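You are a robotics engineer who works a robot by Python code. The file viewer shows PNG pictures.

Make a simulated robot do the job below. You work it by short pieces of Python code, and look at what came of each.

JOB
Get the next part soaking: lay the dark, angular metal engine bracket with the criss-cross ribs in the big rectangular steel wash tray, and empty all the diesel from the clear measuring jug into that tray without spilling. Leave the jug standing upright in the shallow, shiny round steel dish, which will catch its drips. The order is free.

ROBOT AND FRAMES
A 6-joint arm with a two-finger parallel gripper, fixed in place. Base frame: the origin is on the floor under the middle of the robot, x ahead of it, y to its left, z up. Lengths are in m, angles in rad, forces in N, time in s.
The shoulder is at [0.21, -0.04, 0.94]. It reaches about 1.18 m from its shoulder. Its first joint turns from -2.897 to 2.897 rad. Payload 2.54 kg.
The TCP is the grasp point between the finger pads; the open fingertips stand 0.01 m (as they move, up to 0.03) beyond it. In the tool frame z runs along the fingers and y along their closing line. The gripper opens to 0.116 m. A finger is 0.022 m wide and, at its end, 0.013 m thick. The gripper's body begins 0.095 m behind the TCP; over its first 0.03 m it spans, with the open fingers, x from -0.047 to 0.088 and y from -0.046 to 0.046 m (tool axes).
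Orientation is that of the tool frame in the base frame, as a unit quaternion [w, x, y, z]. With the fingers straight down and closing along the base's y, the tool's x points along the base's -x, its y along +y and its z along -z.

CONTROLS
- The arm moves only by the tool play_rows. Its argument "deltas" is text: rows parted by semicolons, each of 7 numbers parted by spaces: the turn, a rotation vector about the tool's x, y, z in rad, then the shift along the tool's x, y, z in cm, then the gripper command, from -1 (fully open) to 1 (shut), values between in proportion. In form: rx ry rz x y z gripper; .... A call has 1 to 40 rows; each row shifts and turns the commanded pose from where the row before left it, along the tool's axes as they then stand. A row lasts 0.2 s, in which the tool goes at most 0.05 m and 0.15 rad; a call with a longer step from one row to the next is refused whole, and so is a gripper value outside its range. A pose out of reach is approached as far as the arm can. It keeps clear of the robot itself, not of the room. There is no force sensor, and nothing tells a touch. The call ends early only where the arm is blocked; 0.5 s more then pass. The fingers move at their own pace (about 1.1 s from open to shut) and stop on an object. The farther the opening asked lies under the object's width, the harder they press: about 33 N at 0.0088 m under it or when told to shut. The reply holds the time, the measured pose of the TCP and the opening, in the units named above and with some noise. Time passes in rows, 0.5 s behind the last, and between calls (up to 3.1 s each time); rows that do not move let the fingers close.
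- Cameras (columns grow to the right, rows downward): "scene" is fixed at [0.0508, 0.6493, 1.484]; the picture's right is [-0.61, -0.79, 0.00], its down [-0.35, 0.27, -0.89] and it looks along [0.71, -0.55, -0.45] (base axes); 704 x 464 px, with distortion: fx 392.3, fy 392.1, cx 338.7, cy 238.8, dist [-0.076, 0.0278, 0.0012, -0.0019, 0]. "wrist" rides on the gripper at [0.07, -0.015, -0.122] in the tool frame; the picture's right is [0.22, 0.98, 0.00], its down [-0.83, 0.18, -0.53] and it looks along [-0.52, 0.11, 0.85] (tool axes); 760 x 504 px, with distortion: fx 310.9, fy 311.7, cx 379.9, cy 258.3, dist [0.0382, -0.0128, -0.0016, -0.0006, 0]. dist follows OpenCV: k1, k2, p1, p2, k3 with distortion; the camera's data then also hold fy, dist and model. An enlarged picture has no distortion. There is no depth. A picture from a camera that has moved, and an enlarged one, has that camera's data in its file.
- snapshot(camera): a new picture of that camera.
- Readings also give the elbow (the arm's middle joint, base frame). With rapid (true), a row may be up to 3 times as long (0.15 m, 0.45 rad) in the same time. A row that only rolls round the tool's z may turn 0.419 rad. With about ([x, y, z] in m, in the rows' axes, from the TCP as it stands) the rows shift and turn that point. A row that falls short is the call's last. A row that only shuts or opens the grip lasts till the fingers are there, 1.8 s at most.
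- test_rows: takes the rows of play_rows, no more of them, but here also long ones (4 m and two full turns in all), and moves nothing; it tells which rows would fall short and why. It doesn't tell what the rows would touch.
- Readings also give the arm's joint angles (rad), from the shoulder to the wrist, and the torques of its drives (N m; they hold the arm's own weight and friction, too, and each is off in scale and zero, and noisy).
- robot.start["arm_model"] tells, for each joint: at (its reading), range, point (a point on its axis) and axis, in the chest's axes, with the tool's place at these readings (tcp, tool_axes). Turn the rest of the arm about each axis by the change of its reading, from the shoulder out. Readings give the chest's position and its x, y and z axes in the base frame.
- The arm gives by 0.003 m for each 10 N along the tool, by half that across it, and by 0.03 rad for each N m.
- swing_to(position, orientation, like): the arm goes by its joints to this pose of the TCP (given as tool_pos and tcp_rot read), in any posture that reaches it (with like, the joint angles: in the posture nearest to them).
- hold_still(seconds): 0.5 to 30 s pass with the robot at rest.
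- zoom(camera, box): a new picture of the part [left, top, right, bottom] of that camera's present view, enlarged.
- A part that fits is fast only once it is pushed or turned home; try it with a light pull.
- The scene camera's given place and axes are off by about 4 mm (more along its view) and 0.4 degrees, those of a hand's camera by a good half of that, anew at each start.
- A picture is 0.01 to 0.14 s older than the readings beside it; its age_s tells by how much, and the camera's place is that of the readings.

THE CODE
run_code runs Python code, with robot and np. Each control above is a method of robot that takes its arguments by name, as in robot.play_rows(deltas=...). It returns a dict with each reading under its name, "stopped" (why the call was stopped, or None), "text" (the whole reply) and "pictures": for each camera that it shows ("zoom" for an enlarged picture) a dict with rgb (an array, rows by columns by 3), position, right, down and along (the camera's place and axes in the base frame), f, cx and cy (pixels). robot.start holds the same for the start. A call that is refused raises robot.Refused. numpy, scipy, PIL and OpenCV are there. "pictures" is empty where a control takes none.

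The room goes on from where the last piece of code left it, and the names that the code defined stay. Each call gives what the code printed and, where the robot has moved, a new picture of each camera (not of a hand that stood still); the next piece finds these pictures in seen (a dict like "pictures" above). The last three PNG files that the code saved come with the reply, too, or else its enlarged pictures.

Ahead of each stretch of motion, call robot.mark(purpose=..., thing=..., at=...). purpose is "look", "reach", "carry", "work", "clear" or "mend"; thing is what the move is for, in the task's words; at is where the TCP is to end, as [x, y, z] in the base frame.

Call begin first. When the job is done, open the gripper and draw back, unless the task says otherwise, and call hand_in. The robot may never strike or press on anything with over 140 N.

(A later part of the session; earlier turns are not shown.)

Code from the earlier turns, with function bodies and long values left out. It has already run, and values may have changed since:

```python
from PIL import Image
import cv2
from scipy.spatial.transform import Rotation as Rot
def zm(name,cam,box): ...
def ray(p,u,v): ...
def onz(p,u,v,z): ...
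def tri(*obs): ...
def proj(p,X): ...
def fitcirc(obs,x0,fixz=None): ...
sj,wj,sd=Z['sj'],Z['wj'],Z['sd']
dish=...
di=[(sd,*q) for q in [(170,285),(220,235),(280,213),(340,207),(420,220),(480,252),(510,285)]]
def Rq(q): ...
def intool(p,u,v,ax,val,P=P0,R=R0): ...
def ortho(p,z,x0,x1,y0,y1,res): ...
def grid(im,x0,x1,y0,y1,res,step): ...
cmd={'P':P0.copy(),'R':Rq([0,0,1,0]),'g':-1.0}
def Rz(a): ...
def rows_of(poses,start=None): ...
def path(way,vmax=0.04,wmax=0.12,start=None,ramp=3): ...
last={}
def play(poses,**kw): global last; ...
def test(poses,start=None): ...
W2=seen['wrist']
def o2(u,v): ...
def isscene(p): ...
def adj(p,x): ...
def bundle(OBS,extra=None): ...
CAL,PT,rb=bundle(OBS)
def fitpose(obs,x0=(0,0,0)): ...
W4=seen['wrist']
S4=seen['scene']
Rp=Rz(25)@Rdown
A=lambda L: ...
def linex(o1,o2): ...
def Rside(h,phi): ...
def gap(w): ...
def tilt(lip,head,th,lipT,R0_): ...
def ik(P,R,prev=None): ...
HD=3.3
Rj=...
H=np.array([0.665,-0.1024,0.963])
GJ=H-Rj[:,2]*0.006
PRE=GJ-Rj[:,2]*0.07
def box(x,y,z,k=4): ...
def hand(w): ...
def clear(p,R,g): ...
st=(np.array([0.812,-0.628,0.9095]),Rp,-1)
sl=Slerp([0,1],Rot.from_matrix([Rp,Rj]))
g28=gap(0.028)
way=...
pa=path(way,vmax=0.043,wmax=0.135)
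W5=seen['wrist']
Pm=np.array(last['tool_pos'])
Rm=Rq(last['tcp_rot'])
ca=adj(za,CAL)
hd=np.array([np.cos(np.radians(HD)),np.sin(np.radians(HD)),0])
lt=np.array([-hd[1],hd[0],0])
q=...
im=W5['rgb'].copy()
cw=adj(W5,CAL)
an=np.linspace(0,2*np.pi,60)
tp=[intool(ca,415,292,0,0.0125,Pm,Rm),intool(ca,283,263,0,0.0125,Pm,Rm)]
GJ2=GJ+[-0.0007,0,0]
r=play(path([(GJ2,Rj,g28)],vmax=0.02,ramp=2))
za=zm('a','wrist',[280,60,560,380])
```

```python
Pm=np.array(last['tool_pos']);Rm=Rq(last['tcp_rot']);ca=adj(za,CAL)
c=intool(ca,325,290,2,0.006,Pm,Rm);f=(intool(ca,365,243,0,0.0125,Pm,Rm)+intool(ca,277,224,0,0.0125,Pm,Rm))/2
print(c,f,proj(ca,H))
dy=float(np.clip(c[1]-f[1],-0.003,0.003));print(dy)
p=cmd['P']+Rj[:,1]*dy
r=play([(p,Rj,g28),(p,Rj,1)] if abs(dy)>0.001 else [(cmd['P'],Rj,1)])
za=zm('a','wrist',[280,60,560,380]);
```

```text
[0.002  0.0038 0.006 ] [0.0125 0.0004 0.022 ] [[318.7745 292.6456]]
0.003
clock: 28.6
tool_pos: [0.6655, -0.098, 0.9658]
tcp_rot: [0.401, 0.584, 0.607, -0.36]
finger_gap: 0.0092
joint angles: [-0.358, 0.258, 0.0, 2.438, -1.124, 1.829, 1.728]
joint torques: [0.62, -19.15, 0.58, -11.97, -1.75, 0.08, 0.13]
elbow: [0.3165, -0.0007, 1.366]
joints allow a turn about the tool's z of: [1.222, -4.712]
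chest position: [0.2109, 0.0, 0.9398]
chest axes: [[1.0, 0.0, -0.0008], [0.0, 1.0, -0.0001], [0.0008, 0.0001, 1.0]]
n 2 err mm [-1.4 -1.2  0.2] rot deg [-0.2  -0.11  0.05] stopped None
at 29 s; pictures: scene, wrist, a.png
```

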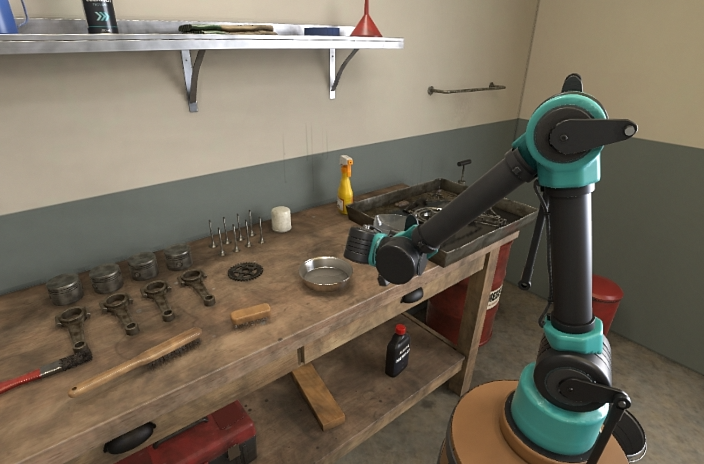

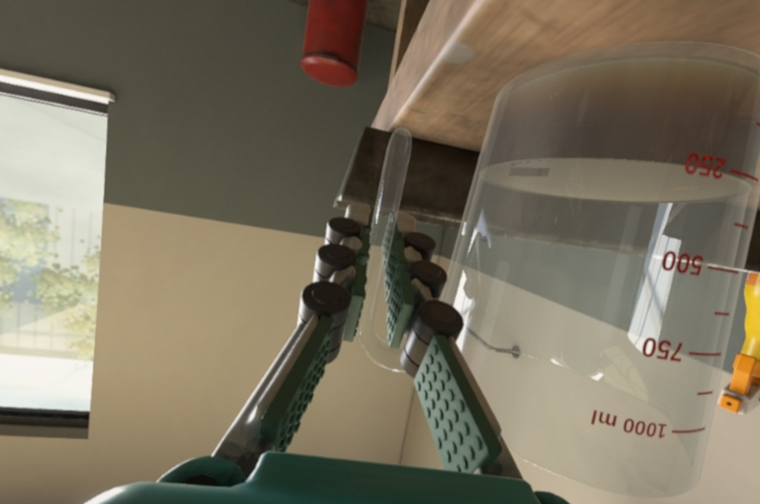

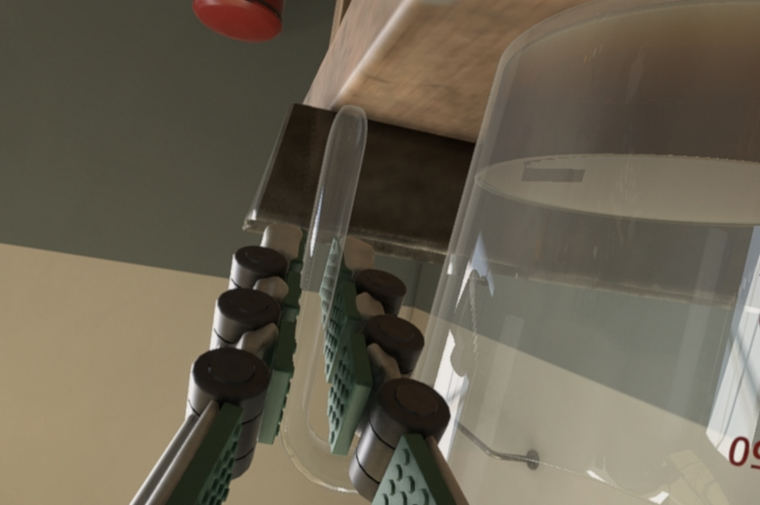

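```python
W6=seen['wrist'];Pg=cmd['P'].copy();Pga=Pg+[-0.001,-0.0005,0.0003]
lipT=Rj.T@(np.array([0.8296,-0.093,1.027])-Pga);baseT=Rj.T@(np.array([0.7598,-0.0975,0.8805])-Pga);upT=Rj.T@np.array([0,0,1.])
robot.mark(purpose='carry',thing='measuring jug',at=[0.78,-0.354,1.11])
r=play(path([(Pg+[0,0,0.035],Rj,1),(Pg+[0.008,-0.012,0.09],Rj,1)],vmax=0.018,ramp=2.5))
a=W6['rgb'];b=seen['wrist']['rgb']
Image.fromarray(np.hstack([a[:,280:],b[:,280:]])).save('o1.png')
```

```text
clock: 30.7
tool_pos: [0.674, -0.1092, 1.0559]
tcp_rot: [0.398, 0.582, 0.61, -0.362]
finger_gap: 0.0092
joint angles: [-0.326, 0.105, 0.0, 2.169, -1.124, 1.803, 1.707]
joint torques: [0.36, -16.82, 0.48, -15.24, -2.34, 0.06, 0.45]
elbow: [0.2555, -0.0242, 1.3809]
joints allow a turn about the tool's z of: [1.222, -4.712]
chest position: [0.2109, -0.0001, 0.9398]
chest axes: [[1.0, 0.0, -0.0008], [0.0, 1.0, 0.0], [0.0008, 0.0, 1.0]]
n 8 err mm [-0.9 -0.4  0.3] rot deg [-0.11  0.46  0.18] stopped None
at 31 s; pictures: scene, wrist, o1.png
```

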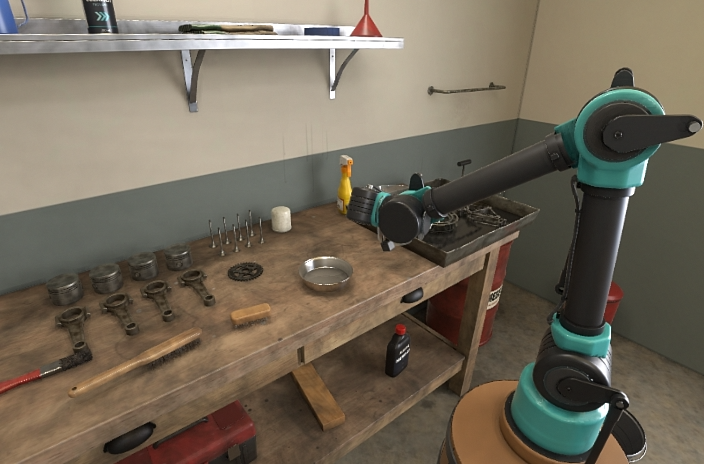

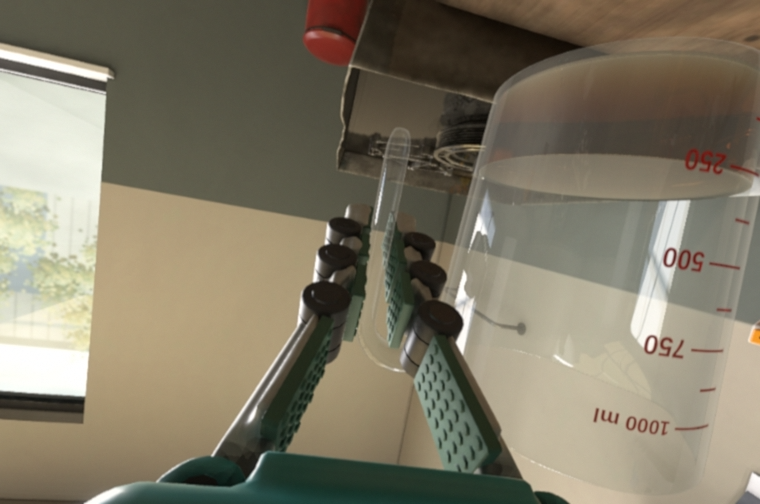

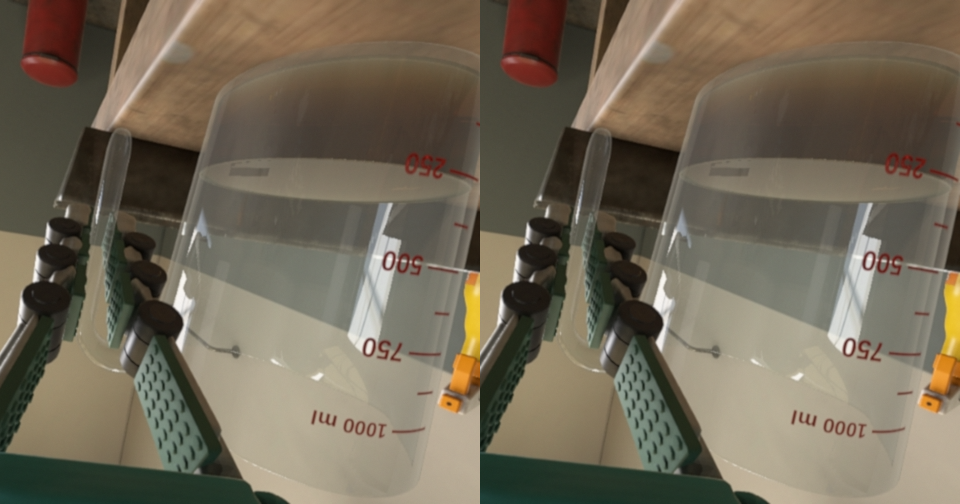

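```python
W7=seen['wrist']
def jugpose(lip,head,th):
    ax=np.array([-np.sin(np.radians(head)),np.cos(np.radians(head)),0])
    R=Rot.from_rotvec(ax*np.radians(th)).as_matrix()@Rz(head-HD)@Rj
    return (np.array(lip)-R@lipT,R,1)
ring=np.array([baseT+Rj.T@np.array([r_*np.cos(a),r_*np.sin(a),z]) for a in np.linspace(0,6.28,24) for r_,z in[(0.052,0),(0.059,0.146)]])
def low(p,R):
    X=p+ring@R.T;return X[X[:,2].argmin()]
pa=path([jugpose([0.895,-0.225,1.112],4,16),jugpose([0.948,-0.315,1.07],5,40),jugpose([0.96,-0.33,1.038],5,52)],vmax=0.028,wmax=0.085,ramp=3)
for p,R,g in pa:print((p+R@lipT),low(p,R),np.degrees(np.arccos((R@upT)[2])).round(1))
q=test(pa)
robot.mark(purpose='carry',thing='measuring jug',at=pa[-1][0].tolist())
if 'every row is in reach' in q['text'] and min(low(p,R)[2] for p,R,g in pa)>0.955: r=play(pa)
zb=zm('b','scene',[330,130,500,270]);
```

```text
[ 0.8405 -0.1092  1.1168] [ 0.8213 -0.1138  0.9705] 0.6
[ 0.8456 -0.1216  1.117 ] [ 0.8226 -0.1265  0.9713] 2.0
[ 0.8542 -0.1417  1.1171] [ 0.825  -0.147   0.9724] 4.5
[ 0.8646 -0.1646  1.1166] [ 0.828  -0.1705  0.9737] 7.5
[ 0.8754 -0.1874  1.1155] [ 0.8313 -0.1938  0.9748] 10.5
[ 0.8868 -0.2098  1.1137] [ 0.835  -0.2168  0.9757] 13.7
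[ 0.8985 -0.2311  1.1098] [ 0.8378 -0.2389  0.9754] 17.4
[ 0.9098 -0.2514  1.1033] [ 0.8388 -0.2602  0.9741] 22.0
[ 0.9211 -0.2716  1.0968] [ 0.8401 -0.2815  0.9737] 26.5
[ 0.9316 -0.29    1.0895] [ 0.8411 -0.3009  0.9733] 31.1
[ 0.9408 -0.3051  1.0807] [ 0.8415 -0.317   0.9721] 35.6
[ 0.9482 -0.3153  1.0696] [ 0.8407 -0.3282  0.9692] 40.2
[ 0.9539 -0.3227  1.0572] [ 0.8387 -0.3363  0.9658] 44.7
[ 0.9576 -0.3277  1.0467] [ 0.8365 -0.3418  0.9635] 48.7
[ 0.9594 -0.3296  1.0404] [ 0.8349 -0.344   0.9624] 51.1
[ 0.96  -0.33   1.038] [ 0.8342 -0.3445  0.962 ] 52.0
every row is in reach
clock: 34.3
tool_pos: [0.812, -0.3393, 1.1302]
tcp_rot: [0.116, 0.348, 0.718, -0.592]
finger_gap: 0.0092
joint angles: [0.106, 0.456, 0.0, 1.939, -1.292, 1.716, 0.689]
joint torques: [0.8, -30.32, 0.44, -16.83, -2.68, 0.02, 0.26]
elbow: [0.4071, -0.0609, 1.3403]
joints allow a turn about the tool's z of: [2.269, -3.665]
chest position: [0.2104, -0.0013, 0.9393]
chest axes: [[1.0, 0.0, -0.0011], [0.0, 1.0, 0.0006], [0.0011, -0.0006, 1.0]]
n 16 err mm [ 0.8 -1.4  0.8] rot deg [ 0.15 -0.03 -0.03] stopped None
at 34 s; pictures: scene, wrist, b.png
```

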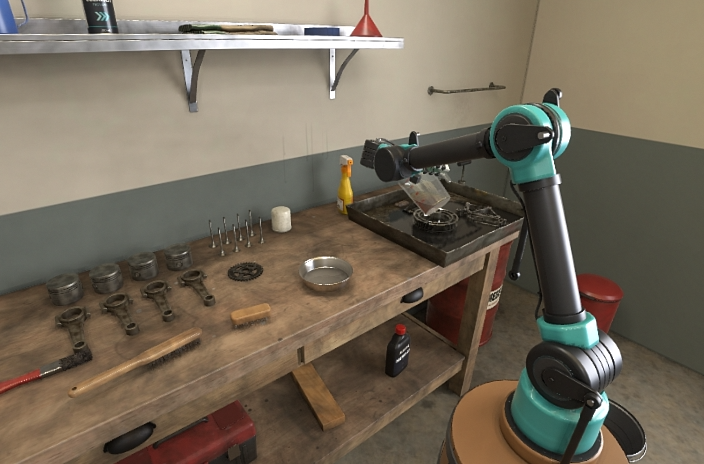

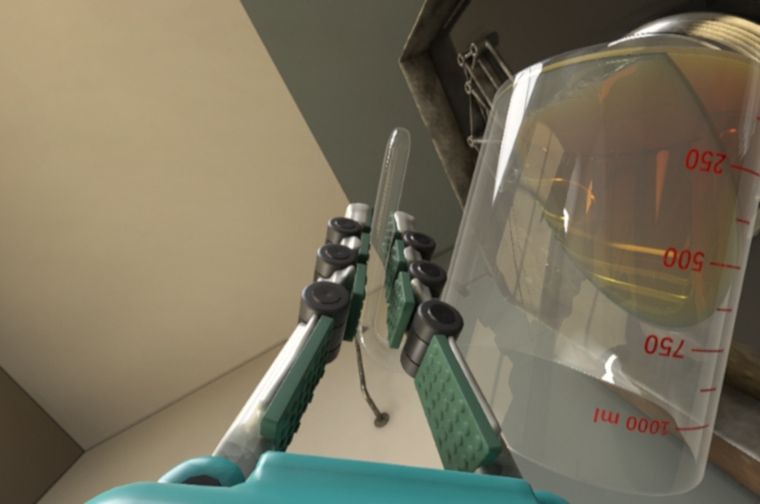

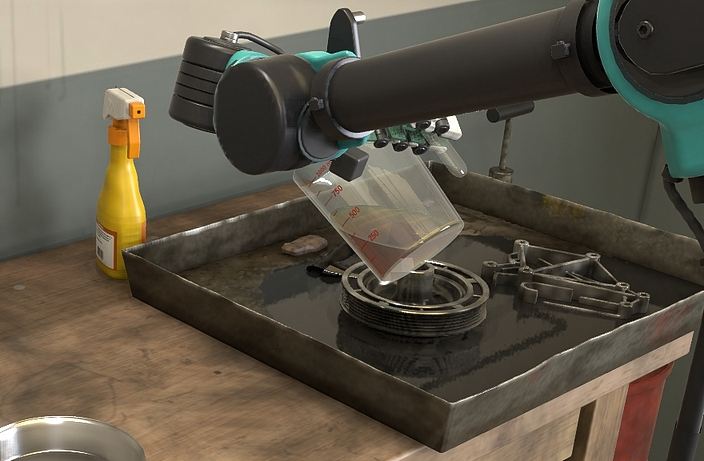

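```python
print(proj(adj(zb,CAL),[[0.96,-0.33,1.038],[0.97,-0.33,0.894]]))
def lipz(th):
    a=0.959+0.146*np.cos(np.radians(th))-0.019*np.sin(np.radians(th));b=0.966;k=0.005
    return float(k*np.logaddexp(a/k,b/k))
def pp(th): return jugpose([0.96,-0.33,lipz(th)],5,th)
ths=[53.5,56,58.5,60.5,62,63.5,65,66.5,68,69.5,71,72.5,74]
print([round(lipz(x),3) for x in ths])
q=test([pp(x) for x in ths+list(np.arange(76,114,3.))])
robot.mark(purpose='work',thing='diesel in the measuring jug',at=pp(112)[0].tolist())
if 'every row is in reach' in q['text']: r=play([pp(x) for x in ths])
zb=zm('b','scene',[345,140,485,255]);
```

```text
[[303.5113 183.491 ]
 [287.9919 301.6377]]
[1.031, 1.025, 1.019, 1.014, 1.011, 1.007, 1.003, 1.0, 0.996, 0.992, 0.989, 0.985, 0.981]
every row is in reach
clock: 37.9
tool_pos: [0.8559, -0.335, 1.1222]
tcp_rot: [-0.015, 0.227, 0.718, -0.658]
finger_gap: 0.0092
joint angles: [0.089, 0.623, 0.0, 1.948, -1.435, 1.81, 0.316]
joint torques: [0.28, -34.15, 0.59, -16.43, -2.35, 0.01, 0.18]
elbow: [0.4701, -0.0637, 1.3014]
joints allow a turn about the tool's z of: [2.618, -3.316]
chest position: [0.2104, -0.0012, 0.9393]
chest axes: [[1.0, 0.0, -0.0011], [0.0, 1.0, 0.0006], [0.0011, -0.0006, 1.0]]
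n 13 err mm [-0.2 -1.1  0.5] rot deg [ 0.26 -0.2   0.09] stopped None
at 38 s; pictures: scene, wrist, b.png
```

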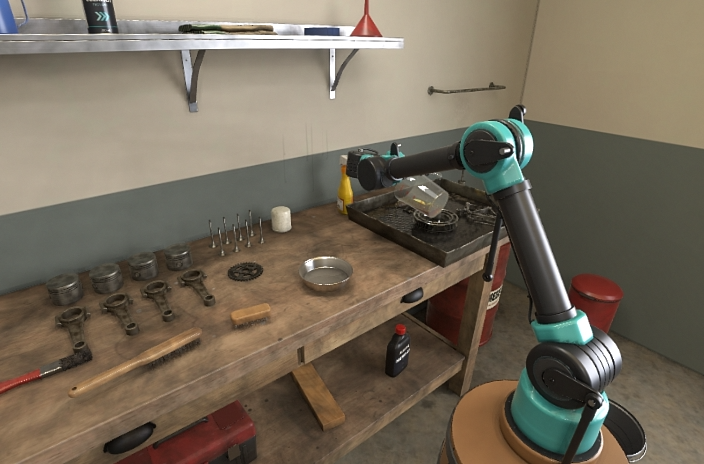

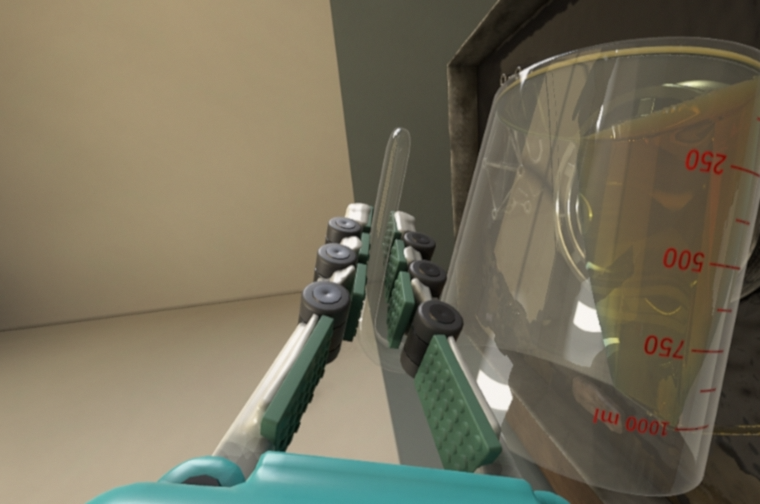

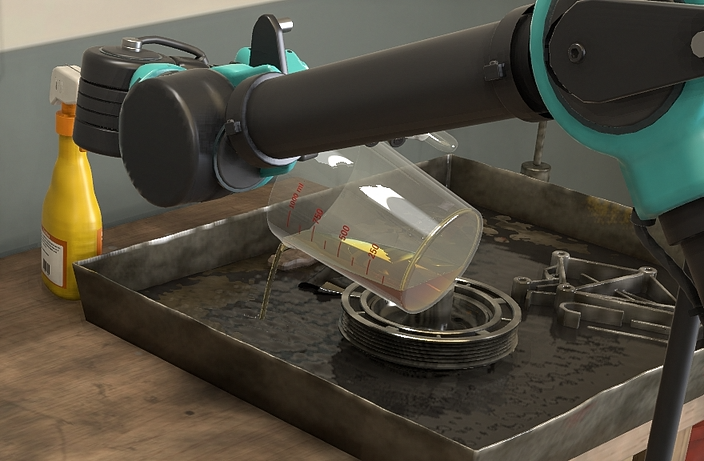

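```python
ths=list(np.arange(75.5,89.1,1.5))+[91,93.5,96.5,100,103.5,107,109.5,111]+[111]*7
r=play([pp(x) for x in ths])
zb=zm('b','scene',[345,140,485,255]);za=zm('a','wrist',[430,20,760,504]);
```

```text
clock: 43.0
tool_pos: [0.9601, -0.3259, 1.1397]
tcp_rot: [0.232, -0.006, -0.657, 0.717]
finger_gap: 0.0092
joint angles: [0.066, 0.899, 0.0, 1.85, -1.714, 1.824, -0.339]
joint torques: [0.25, -40.51, 0.53, -16.35, -2.19, -0.07, 0.06]
elbow: [0.5573, -0.0645, 1.2179]
joints allow a turn about the tool's z of: [3.316, -2.618]
chest position: [0.2105, -0.0012, 0.9393]
chest axes: [[1.0, 0.0, -0.0012], [0.0, 1.0, 0.0006], [0.0012, -0.0006, 1.0]]
n 25 err mm [-1.1 -1.2 -1. ] rot deg [ 0.12 -0.25  0.33] stopped None
at 43 s; pictures: scene, wrist, b.png, a.png
```

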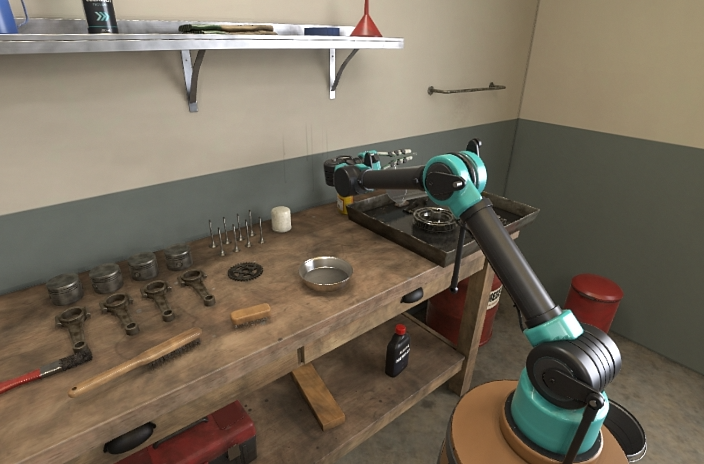

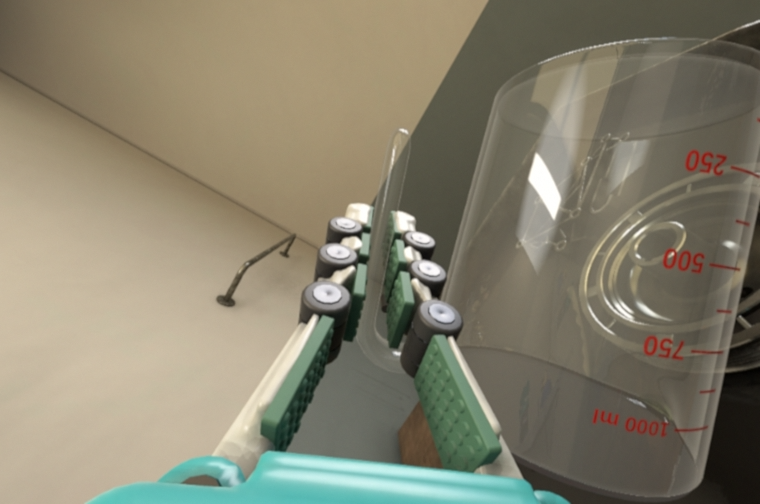

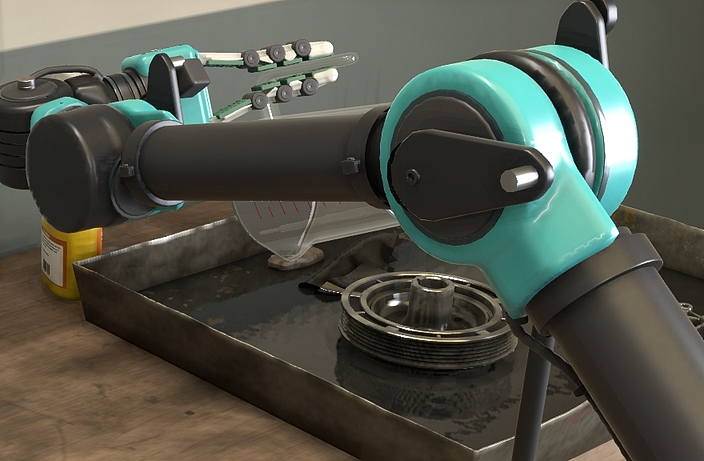

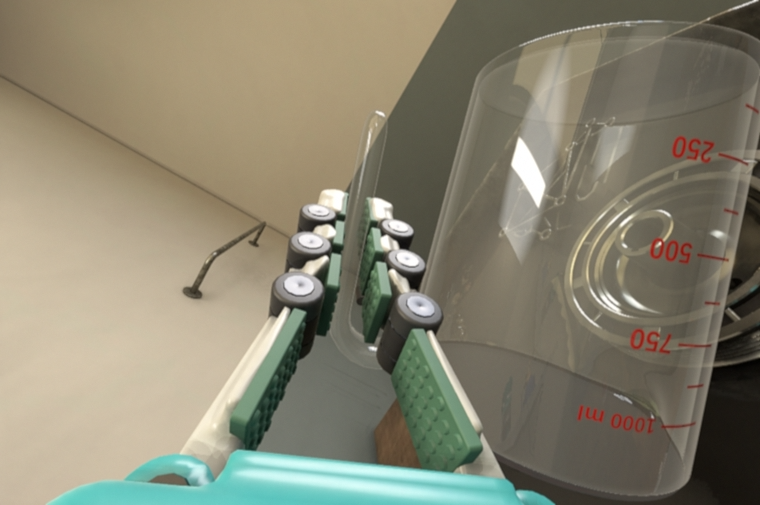

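```python
sd2=zm('sd2','scene',[285,240,370,300])
print('dish pic diff',np.abs(sd2['rgb'].astype(float)-sd['rgb']).mean())
def ov(p,circs,crop,k):
    im=cv2.resize(p['rgb'][crop[1]:crop[3],crop[0]:crop[2]],None,fx=k,fy=k,interpolation=cv2.INTER_CUBIC);c=adj(p,CAL)
    for (x,y,r_,z),col in circs:
        for u,v in proj(c,np.c_[x+r_*np.cos(an),y+r_*np.sin(an),np.full(60,z)]):
            if abs(u)<3000 and abs(v)<3000: cv2.circle(im,(int(round((u-crop[0]+.5)*k-.5)),int(round((v-crop[1]+.5)*k-.5))),1,col,-1)
    return im
cs=[]
for z,col in[(0.923,(255,0,0)),(0.912,(0,255,0))]:
    x,e=fitcirc(A(dish[:12]),[.8,.08,.07,z],z);print(z,x,e);cs.append(((*x[:3],z),col))
Image.fromarray(ov(W2,cs,(520,330,730,470),4)).save('o1.png')
Image.fromarray(ov(W4,cs,(620,320,760,480),4)).save('o2.png')
print('brush',onz(adj(S4,CAL),232,318,0.9),onz(adj(S4,CAL),270,308,0.9))
```

```text
dish pic diff 5.783142912311838
0.923 [0.8094 0.1105 0.0747 0.923 ] 0.001753708468123269
0.912 [0.8243 0.0999 0.0761 0.912 ] 0.0017881242035503592
brush [0.7968 0.3948 0.9   ] [0.7771 0.3033 0.9   ]
at 43 s; pictures: sd2.png, o1.png, o2.png
```

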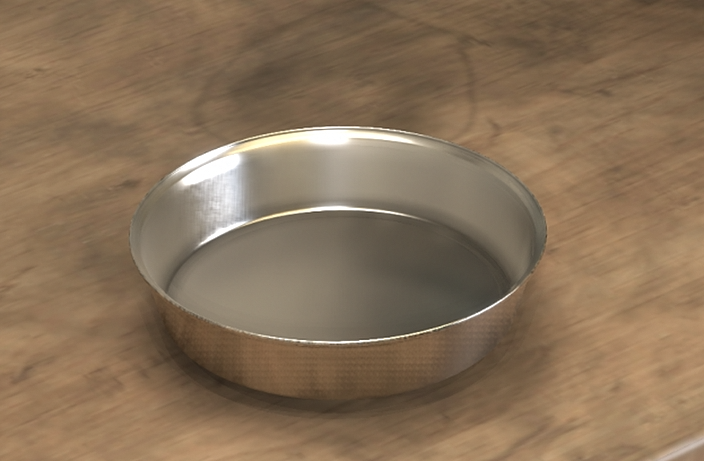

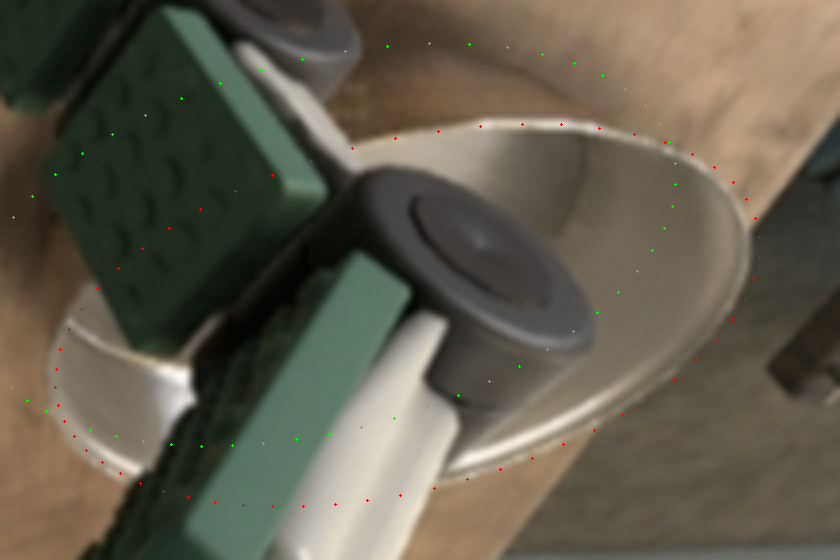

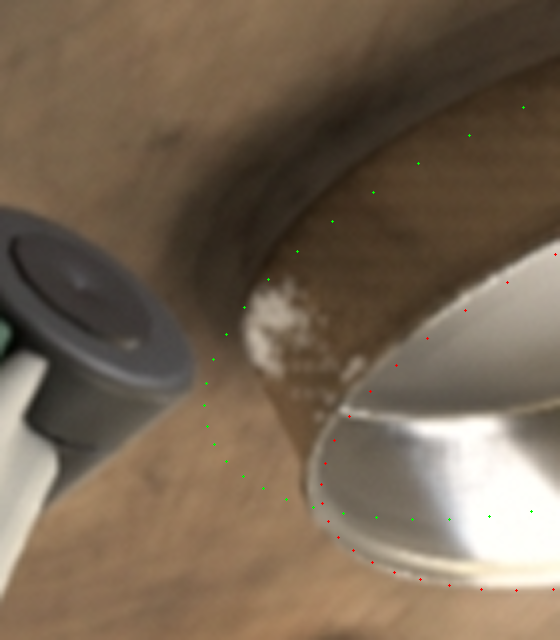

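```python
inner=A(di)+A([(W4,620+u/4,320+v/4) for u,v in[(350,411),(420,416),(500,412),(555,402)]])+A([(W2,520+u/4,330+v/4) for u,v in[(72,326),(110,348),(170,364)]])
print('inner edge',fitcirc(inner,[.81,.11,.06,.89]))
DC=np.array([0.8103,0.110])
def stand(xy,z,head):
    R=Rz(head-HD)@Rj;return (np.r_[xy,z]-R@baseT,R,1)
way=[jugpose([0.958,-0.328,0.992],5,80),jugpose([0.952,-0.322,1.06],6,47),jugpose([0.915,-0.21,1.125],16,12),stand([0.815,-0.02],0.985,42),stand(DC+[0,-0.012],0.962,60),stand(DC,0.935,62)]
pa=path(way,vmax=0.04,wmax=0.135,ramp=3)
for p,R,g in pa:print((p+R@lipT),low(p,R),np.degrees(np.arccos(min(1,(R@upT)[2]))).round(1),ik(p,R)[0].round(2))
q=test(pa+[stand(DC,0.88,62)])
robot.mark(purpose='carry',thing='measuring jug',at=stand(DC,0.886,62)[0].tolist())
if 'every row is in reach' in q['text'] and min(low(p,R)[2] for p,R,g in pa[:-4])>0.955: r=play(pa)
zb=zm('b','scene',[275,190,395,300]);
```

```text
inner edge (array([0.8122, 0.1098, 0.0628, 0.893 ]), np.float64(0.0014756390927297136))
[ 0.9596 -0.33    0.9662] [ 0.9631 -0.3335  0.9768] 109.5 [ 0.07  0.9   1.85 -1.7   1.83 -0.32]
[ 0.9587 -0.3298  0.9674] [ 0.9615 -0.3335  0.9782] 105.4 [ 0.07  0.86  1.86 -1.67  1.84 -0.25]
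[ 0.9578 -0.3295  0.9709] [ 0.9594 -0.3333  0.9819] 98.8 [ 0.07  0.81  1.88 -1.63  1.84 -0.13]
[ 0.9575 -0.3291  0.9775] [ 0.9576 -0.3329  0.9885] 91.2 [ 0.08  0.74  1.89 -1.57  1.84  0.01]
[ 0.9578 -0.3284  0.9867] [ 0.811  -0.3447  0.9883] 83.6 [ 0.08  0.68  1.9  -1.51  1.84  0.14]
[ 0.9581 -0.3273  0.9985] [ 0.8125 -0.3438  0.9805] 76.0 [ 0.08  0.62  1.91 -1.45  1.82  0.28]
[ 0.9575 -0.3259  1.0123] [ 0.8156 -0.3427  0.975 ] 68.4 [ 0.09  0.56  1.92 -1.4   1.79  0.41]
[ 0.9561 -0.3246  1.0279] [ 0.8204 -0.3413  0.9721] 60.8 [ 0.09  0.5   1.93 -1.35  1.76  0.54]
[ 0.954  -0.3232  1.045 ] [ 0.8269 -0.3396  0.9717] 53.2 [ 0.1   0.44  1.93 -1.3   1.72  0.66]
[ 0.9513 -0.3204  1.0633] [ 0.8351 -0.3367  0.9737] 45.6 [ 0.1   0.38  1.94 -1.26  1.67  0.78]
[ 0.9456 -0.3061  1.0789] [ 0.8422 -0.3239  0.975 ] 38.3 [ 0.1   0.31  1.95 -1.21  1.6   0.89]
[ 0.9376 -0.2839  1.0919] [ 0.8486 -0.3025  0.9755] 31.0 [ 0.08  0.24  1.98 -1.18  1.54  1.  ]
[ 0.9284 -0.2567  1.104 ] [ 0.8555 -0.2752  0.977 ] 23.6 [ 0.05  0.18  2.01 -1.15  1.48  1.11]
[ 0.9195 -0.2273  1.1167] [ 0.8637 -0.2448  0.9811] 16.3 [ 0.01  0.12  2.04 -1.14  1.43  1.23]
[ 0.911  -0.1889  1.1255] [ 0.8694 -0.206   0.9849] 10.7 [-0.03  0.07  2.06 -1.13  1.37  1.3 ]
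[ 0.9009 -0.1336  1.1273] [ 0.8676 -0.1515  0.9846] 7.8 [-0.1   0.02  2.08 -1.11  1.31  1.32]
[ 0.8909 -0.0813  1.1292] [ 0.8649 -0.0989  0.9849] 5.3 [-0.17 -0.02  2.09 -1.1   1.27  1.35]
[ 0.8804 -0.0304  1.1307] [ 0.8612 -0.0472  0.9852] 2.9 [-0.24 -0.05  2.11 -1.1   1.23  1.38]
[0.8686 0.0197 1.1315] [ 0.8636 -0.0077  0.9851] 0.4 [-0.31 -0.07  2.13 -1.1   1.19  1.41]
[0.8591 0.0714 1.1263] [0.8494 0.0558 0.9798] 0.0 [-0.37 -0.08  2.15 -1.09  1.14  1.39]
[0.8531 0.1212 1.1197] [0.8452 0.1046 0.9732] 0.0 [-0.42 -0.07  2.17 -1.08  1.09  1.36]
[0.8448 0.1592 1.1082] [0.8388 0.1419 0.9617] 0.0 [-0.44 -0.06  2.21 -1.05  1.02  1.31]
[0.8433 0.1696 1.0892] [0.8378 0.1521 0.9427] 0.0 [-0.45 -0.02  2.27 -1.05  1.    1.3 ]
[0.8427 0.172  1.0815] [0.8373 0.1544 0.935 ] 0.0 [-0.45 -0.01  2.3  -1.04  0.99  1.3 ]
every row is in reach
clock: 48.8
tool_pos: [0.7595, 0.0296, 1.0231]
tcp_rot: [0.525, 0.212, 0.816, -0.118]
finger_gap: 0.0092
joint angles: [-0.452, -0.014, 0.0, 2.286, -1.044, 0.995, 1.299]
joint torques: [0.78, -13.67, 0.57, -14.67, -1.61, -0.66, 0.32]
elbow: [0.2065, -0.0426, 1.3854]
joints allow a turn about the tool's z of: [1.571, -4.189]
chest position: [0.2113, -0.0003, 0.939]
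chest axes: [[1.0, 0.0, -0.0007], [0.0, 1.0, -0.0001], [0.0007, 0.0001, 1.0]]
n 24 err mm [-1.9 -0.3  2.7] rot deg [-0.02 -0.08 -0.03] stopped None
at 49 s; pictures: scene, wrist, b.png
```

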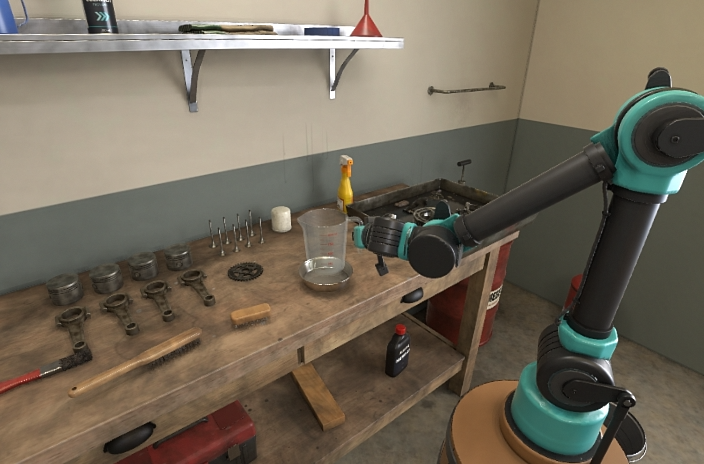

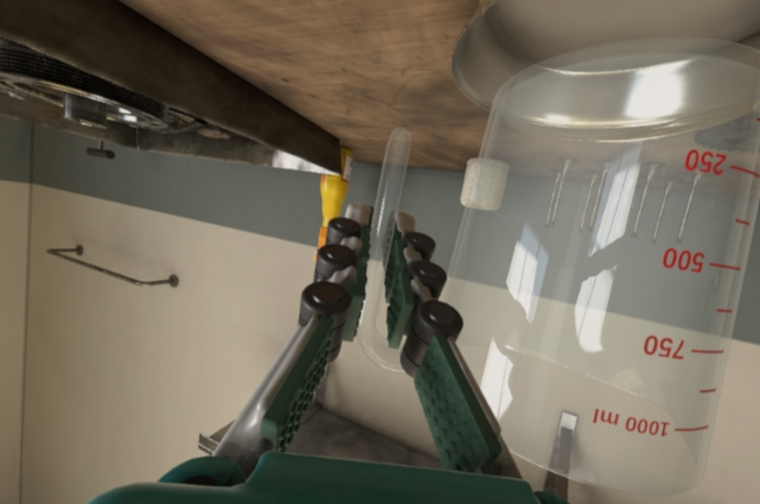

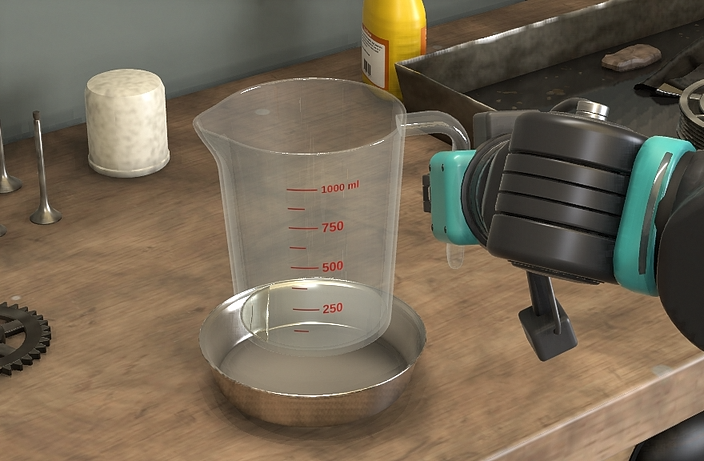

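```python
W8=robot.snapshot(camera='wrist')['pictures']['wrist']
Pm=np.array(last['tool_pos']);Rm=Rq(last['tcp_rot']);bc=Pm+Rm@baseT;print(bc)
cs=[((0.8105,0.110,0.075,0.9225),(255,0,0)),((0.811,0.110,0.0628,0.893),(0,255,0)),((bc[0],bc[1],0.051,bc[2]+0.002),(0,255,255))]
Image.fromarray(ov(zb,cs,(180,220,450,440),3)).save('o1.png')
Image.fromarray(ov(W8,cs,(430,0,760,200),3)).save('o2.png')
```

```text
[0.8086 0.1097 0.9377]
at 49 s; pictures: o1.png, o2.png
```

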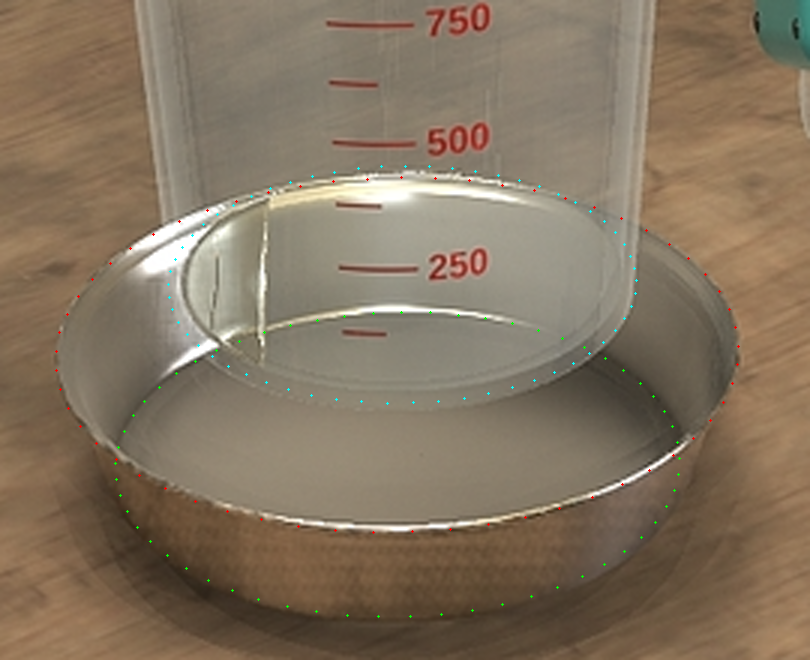

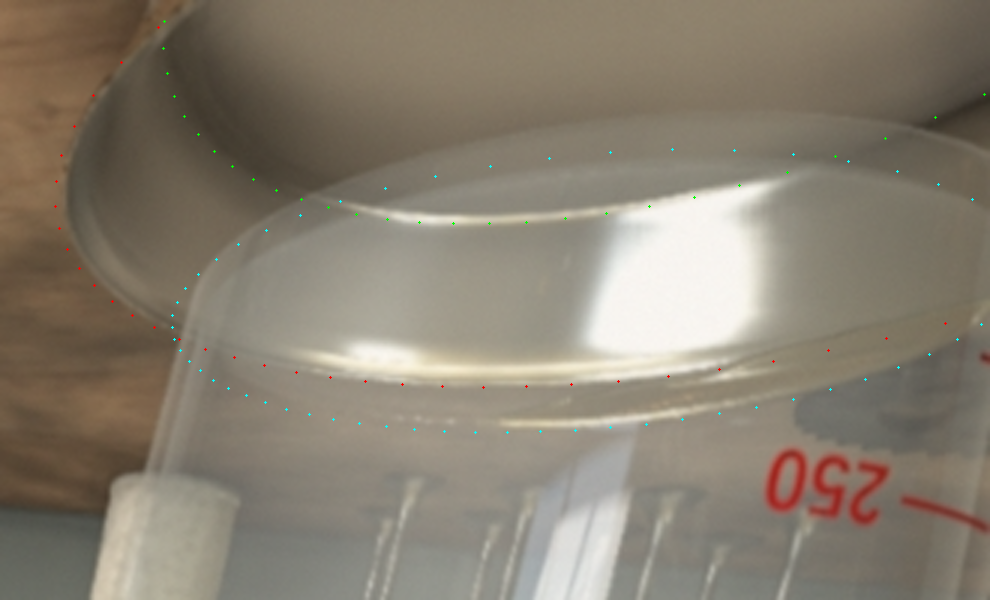

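```python
DC=np.array([0.8115,0.1102])
robot.mark(purpose='carry',thing='measuring jug',at=stand(DC,0.889,62)[0].tolist())
r=play([stand(DC,z,62) for z in (0.929,0.917,0.905,0.897,0.892,0.889)])
print(np.array(r['tool_pos'])+Rq(r['tcp_rot'])@baseT, r['pictures']['wrist']['position']-W8['position'])
zb=zm('b','scene',[285,215,375,300]);
W9=r['pictures']['wrist']
def shift(a,b,box):
    def f(x):
        x=x[box[1]:box[3],box[0]:box[2]].astype(np.float32);return np.clip(x[...,0]-x[...,1]-25,0,None)
    return np.round(cv2.phaseCorrelate(f(a),f(b))[0],2)
def marks(p):
    x=p['rgb'].astype(float);m=np.clip((x[...,0]-x[...,1])/(x[...,0]+1)-0.35,0,None);o=[]
    for b in[(675,245,745,285),(635,330,730,370),(585,400,715,450)]:
        w=m[b[1]:b[3],b[0]:b[2]];yy,xx=np.mgrid[b[1]:b[3],b[0]:b[2]];o+=[(w*xx).sum()/w.sum(),(w*yy).sum()/w.sum()]
    return np.round(o,1)
for w in(W6,W7,W8,W9):print(marks(w))
```

```text
clock: 50.3
tool_pos: [0.7596, 0.028, 0.9786]
tcp_rot: [0.529, 0.217, 0.813, -0.112]
finger_gap: 0.0092
joint angles: [-0.449, 0.082, 0.0, 2.445, -1.049, 0.986, 1.314]
joint torques: [-2.96, -12.79, 0.4, -10.09, 2.04, -0.25, -0.27]
elbow: [0.2412, -0.0254, 1.383]
joints allow a turn about the tool's z of: [1.571, -4.189]
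chest position: [0.2108, -0.0008, 0.9392]
chest axes: [[1.0, -0.0001, -0.0002], [0.0001, 1.0, 0.0003], [0.0002, -0.0003, 1.0]]
n 6 err mm [-3.  -2.1  4.2] rot deg [ 0.7  -0.85 -0.16] stopped None
Traceback (most recent call last):
  File "code40", line 4, in <module>
    print(np.array(r['tool_pos'])+Rq(r['tcp_rot'])@baseT, r['pictures']['wrist']['position']-W8['position'])
                                                          ~~~~~~~~~~~~~^^^^^^^^^
KeyError: 'wrist'
at 50 s; pictures: scene, wrist
```

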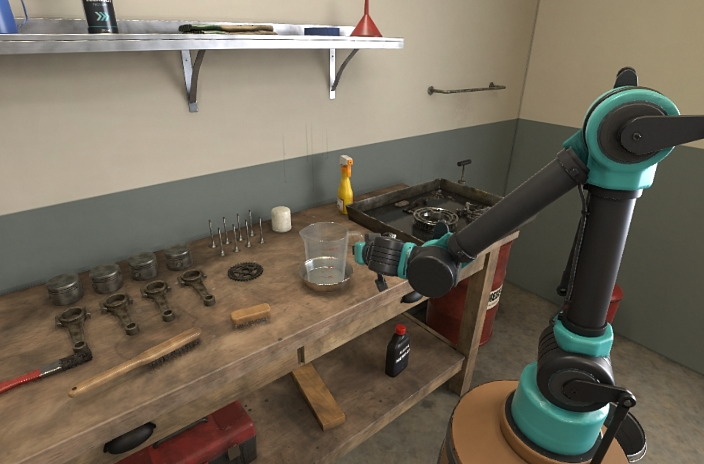

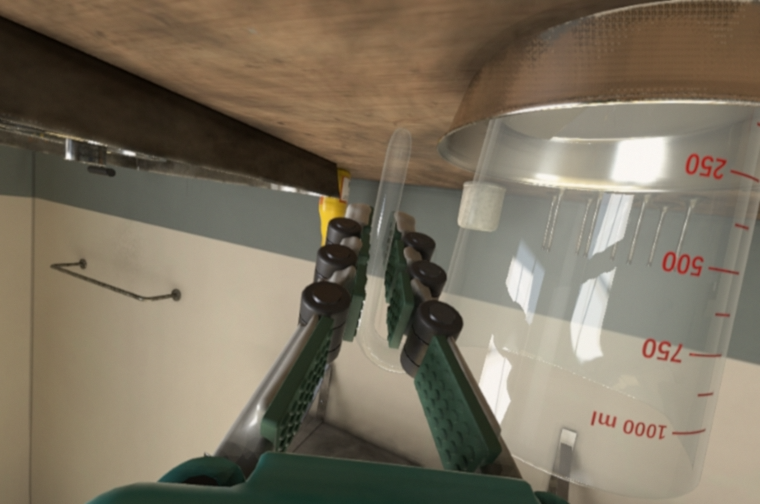

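```python
p,R,_=stand(DC+[-0.001,-0.0005],0.8925,62)
robot.mark(purpose='clear',thing='measuring jug',at=(p-R[:,2]*0.09).tolist())
r=play([(p,R,1),(p,R,g28)])
zb=zm('b','scene',[285,215,375,300]);
```

```text
clock: 51.3
tool_pos: [0.7605, 0.0298, 0.9768]
tcp_rot: [0.526, 0.213, 0.815, -0.119]
finger_gap: 0.028
joint angles: [-0.452, 0.087, 0.0, 2.445, -1.049, 0.997, 1.302]
joint torques: [0.02, -15.7, 0.75, -13.16, -1.4, -0.36, 0.11]
elbow: [0.2447, -0.0192, 1.3865]
joints allow a turn about the tool's z of: [1.571, -4.189]
chest position: [0.2112, -0.0003, 0.9391]
chest axes: [[1.0, 0.0, -0.0007], [0.0, 1.0, -0.0001], [0.0007, 0.0001, 1.0]]
n 2 err mm [-1.1  0.2 -1.1] rot deg [-0.09 -0.23 -0.2 ] stopped None
at 51 s; pictures: scene, wrist, b.png
```

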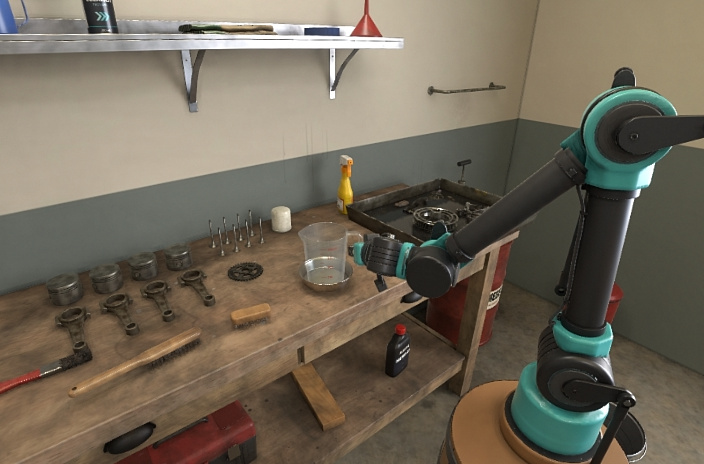

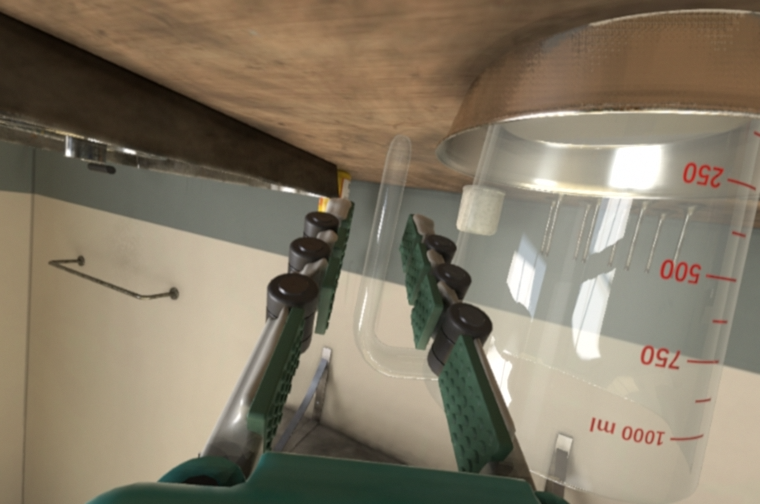

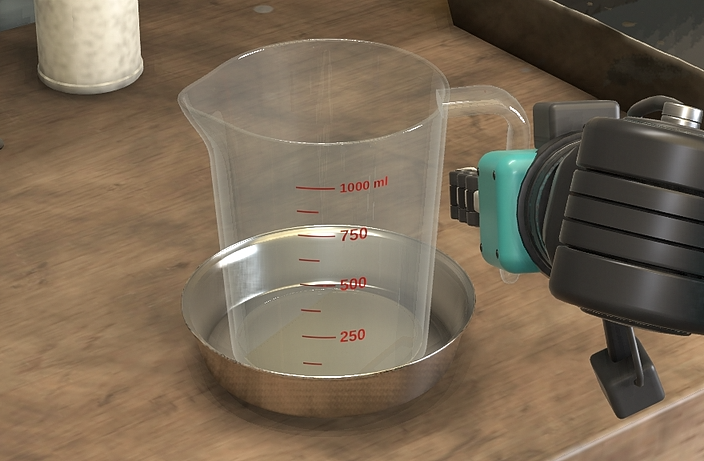

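```python
zb=zm('b','scene',[300,250,356,292]);
za=zm('a','wrist',[470,70,760,220]);
x=W8['rgb'][20:170,470:760];y=W7['rgb'][20:220,470:760]
Image.fromarray(cv2.resize(np.vstack([x,y]),None,fx=3,fy=3,interpolation=cv2.INTER_CUBIC)).save('o1.png')
```

```text
at 51 s; pictures: b.png, a.png, o1.png
```

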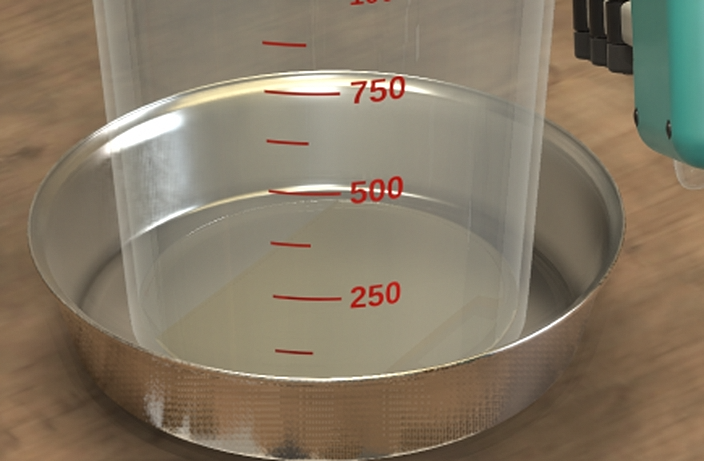

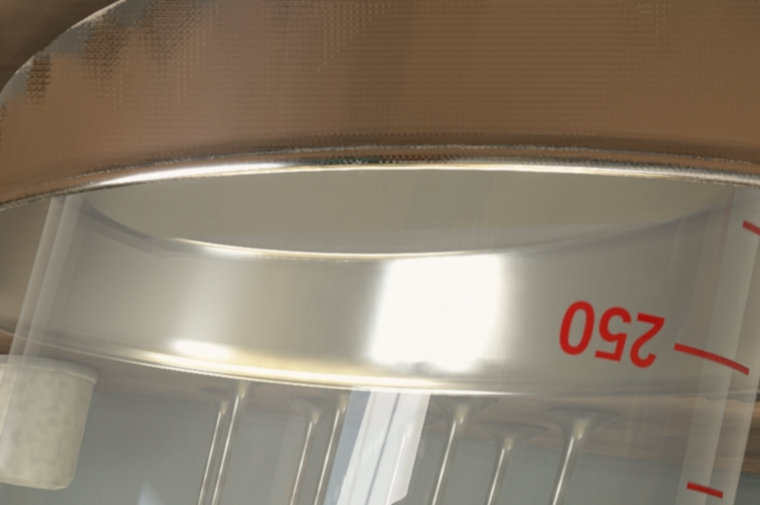

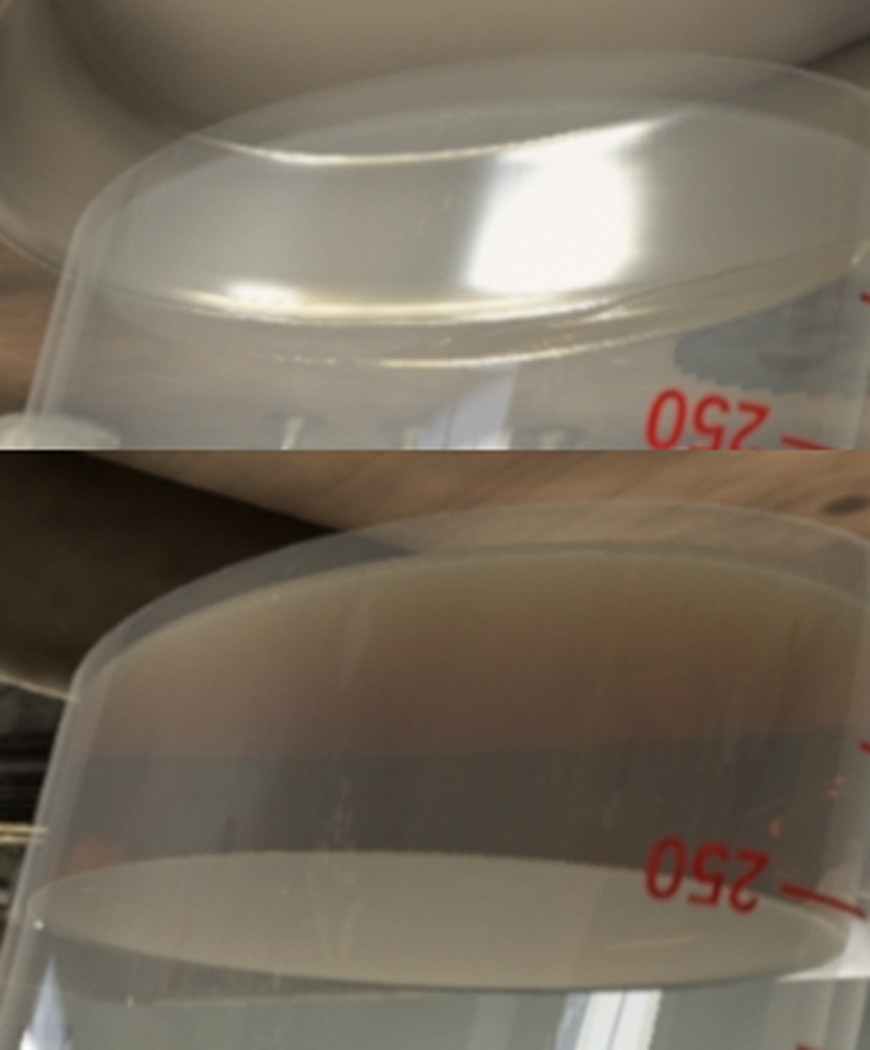

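```python
p,R=cmd['P'].copy(),cmd['R']
way=[(p-R[:,2]*0.055,R,g28),(p-R[:,2]*0.09+[0,-0.006,0.012],R,0.2),(p-R[:,2]*0.135+[0,-0.03,0.07],R,-1)]
pa=path(way,vmax=0.03,ramp=2.5);pa+= [pa[-1]]
for a_,b_,g in pa:print(a_,round(g,2),ik(a_,b_)[0].round(2))
q=test(pa)
robot.mark(purpose='clear',thing='measuring jug',at=pa[-1][0].tolist())
if 'every row is in reach' in q['text']: r=play(pa)
zb=zm('b','scene',[200,140,420,310]);zc=zm('c','scene',[340,160,550,280]);
```

```text
[0.7563 0.0328 0.9798] 0.52 [-0.46  0.08  2.44 -1.05  1.01  1.3 ]
[0.7423 0.0407 0.9859] 0.52 [-0.5   0.04  2.42 -1.06  1.04  1.32]
[0.721  0.0509 0.9985] 0.52 [-0.55 -0.02  2.37 -1.07  1.08  1.35]
[0.7009 0.0584 1.0146] 0.35 [-0.6  -0.08  2.31 -1.08  1.12  1.38]
[0.684  0.0609 1.0351] 0.07 [-0.63 -0.16  2.23 -1.09  1.15  1.4 ]
[0.6701 0.0604 1.058 ] -0.32 [-0.66 -0.23  2.14 -1.09  1.17  1.41]
[0.6593 0.0587 1.0825] -0.69 [-0.67 -0.3   2.05 -1.1   1.19  1.41]
[0.6542 0.0566 1.0988] -0.92 [-0.68 -0.33  1.99 -1.1   1.19  1.42]
[0.6527 0.0555 1.105 ] -1.0 [-0.68 -0.34  1.96 -1.1   1.19  1.42]
[0.6527 0.0555 1.105 ] -1.0 [-0.68 -0.34  1.96 -1.1   1.19  1.42]
every row is in reach
clock: 53.7
tool_pos: [0.6535, 0.0551, 1.1049]
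tcp_rot: [0.524, 0.212, 0.817, -0.117]
finger_gap: 0.1159
joint angles: [-0.674, -0.349, 0.0, 1.957, -1.098, 1.19, 1.417]
joint torques: [0.48, -5.55, 0.62, -16.25, -1.61, -0.28, 0.11]
elbow: [0.0911, -0.1372, 1.3587]
joints allow a turn about the tool's z of: [1.571, -4.363]
chest position: [0.2111, -0.0005, 0.9391]
chest axes: [[1.0, 0.0, -0.0005], [0.0, 1.0, 0.0001], [0.0005, -0.0001, 1.0]]
n 10 err mm [ 0.8 -0.4 -0.1] rot deg [0.11 0.05 0.04] stopped None
at 54 s; pictures: scene, wrist, b.png, c.png
```

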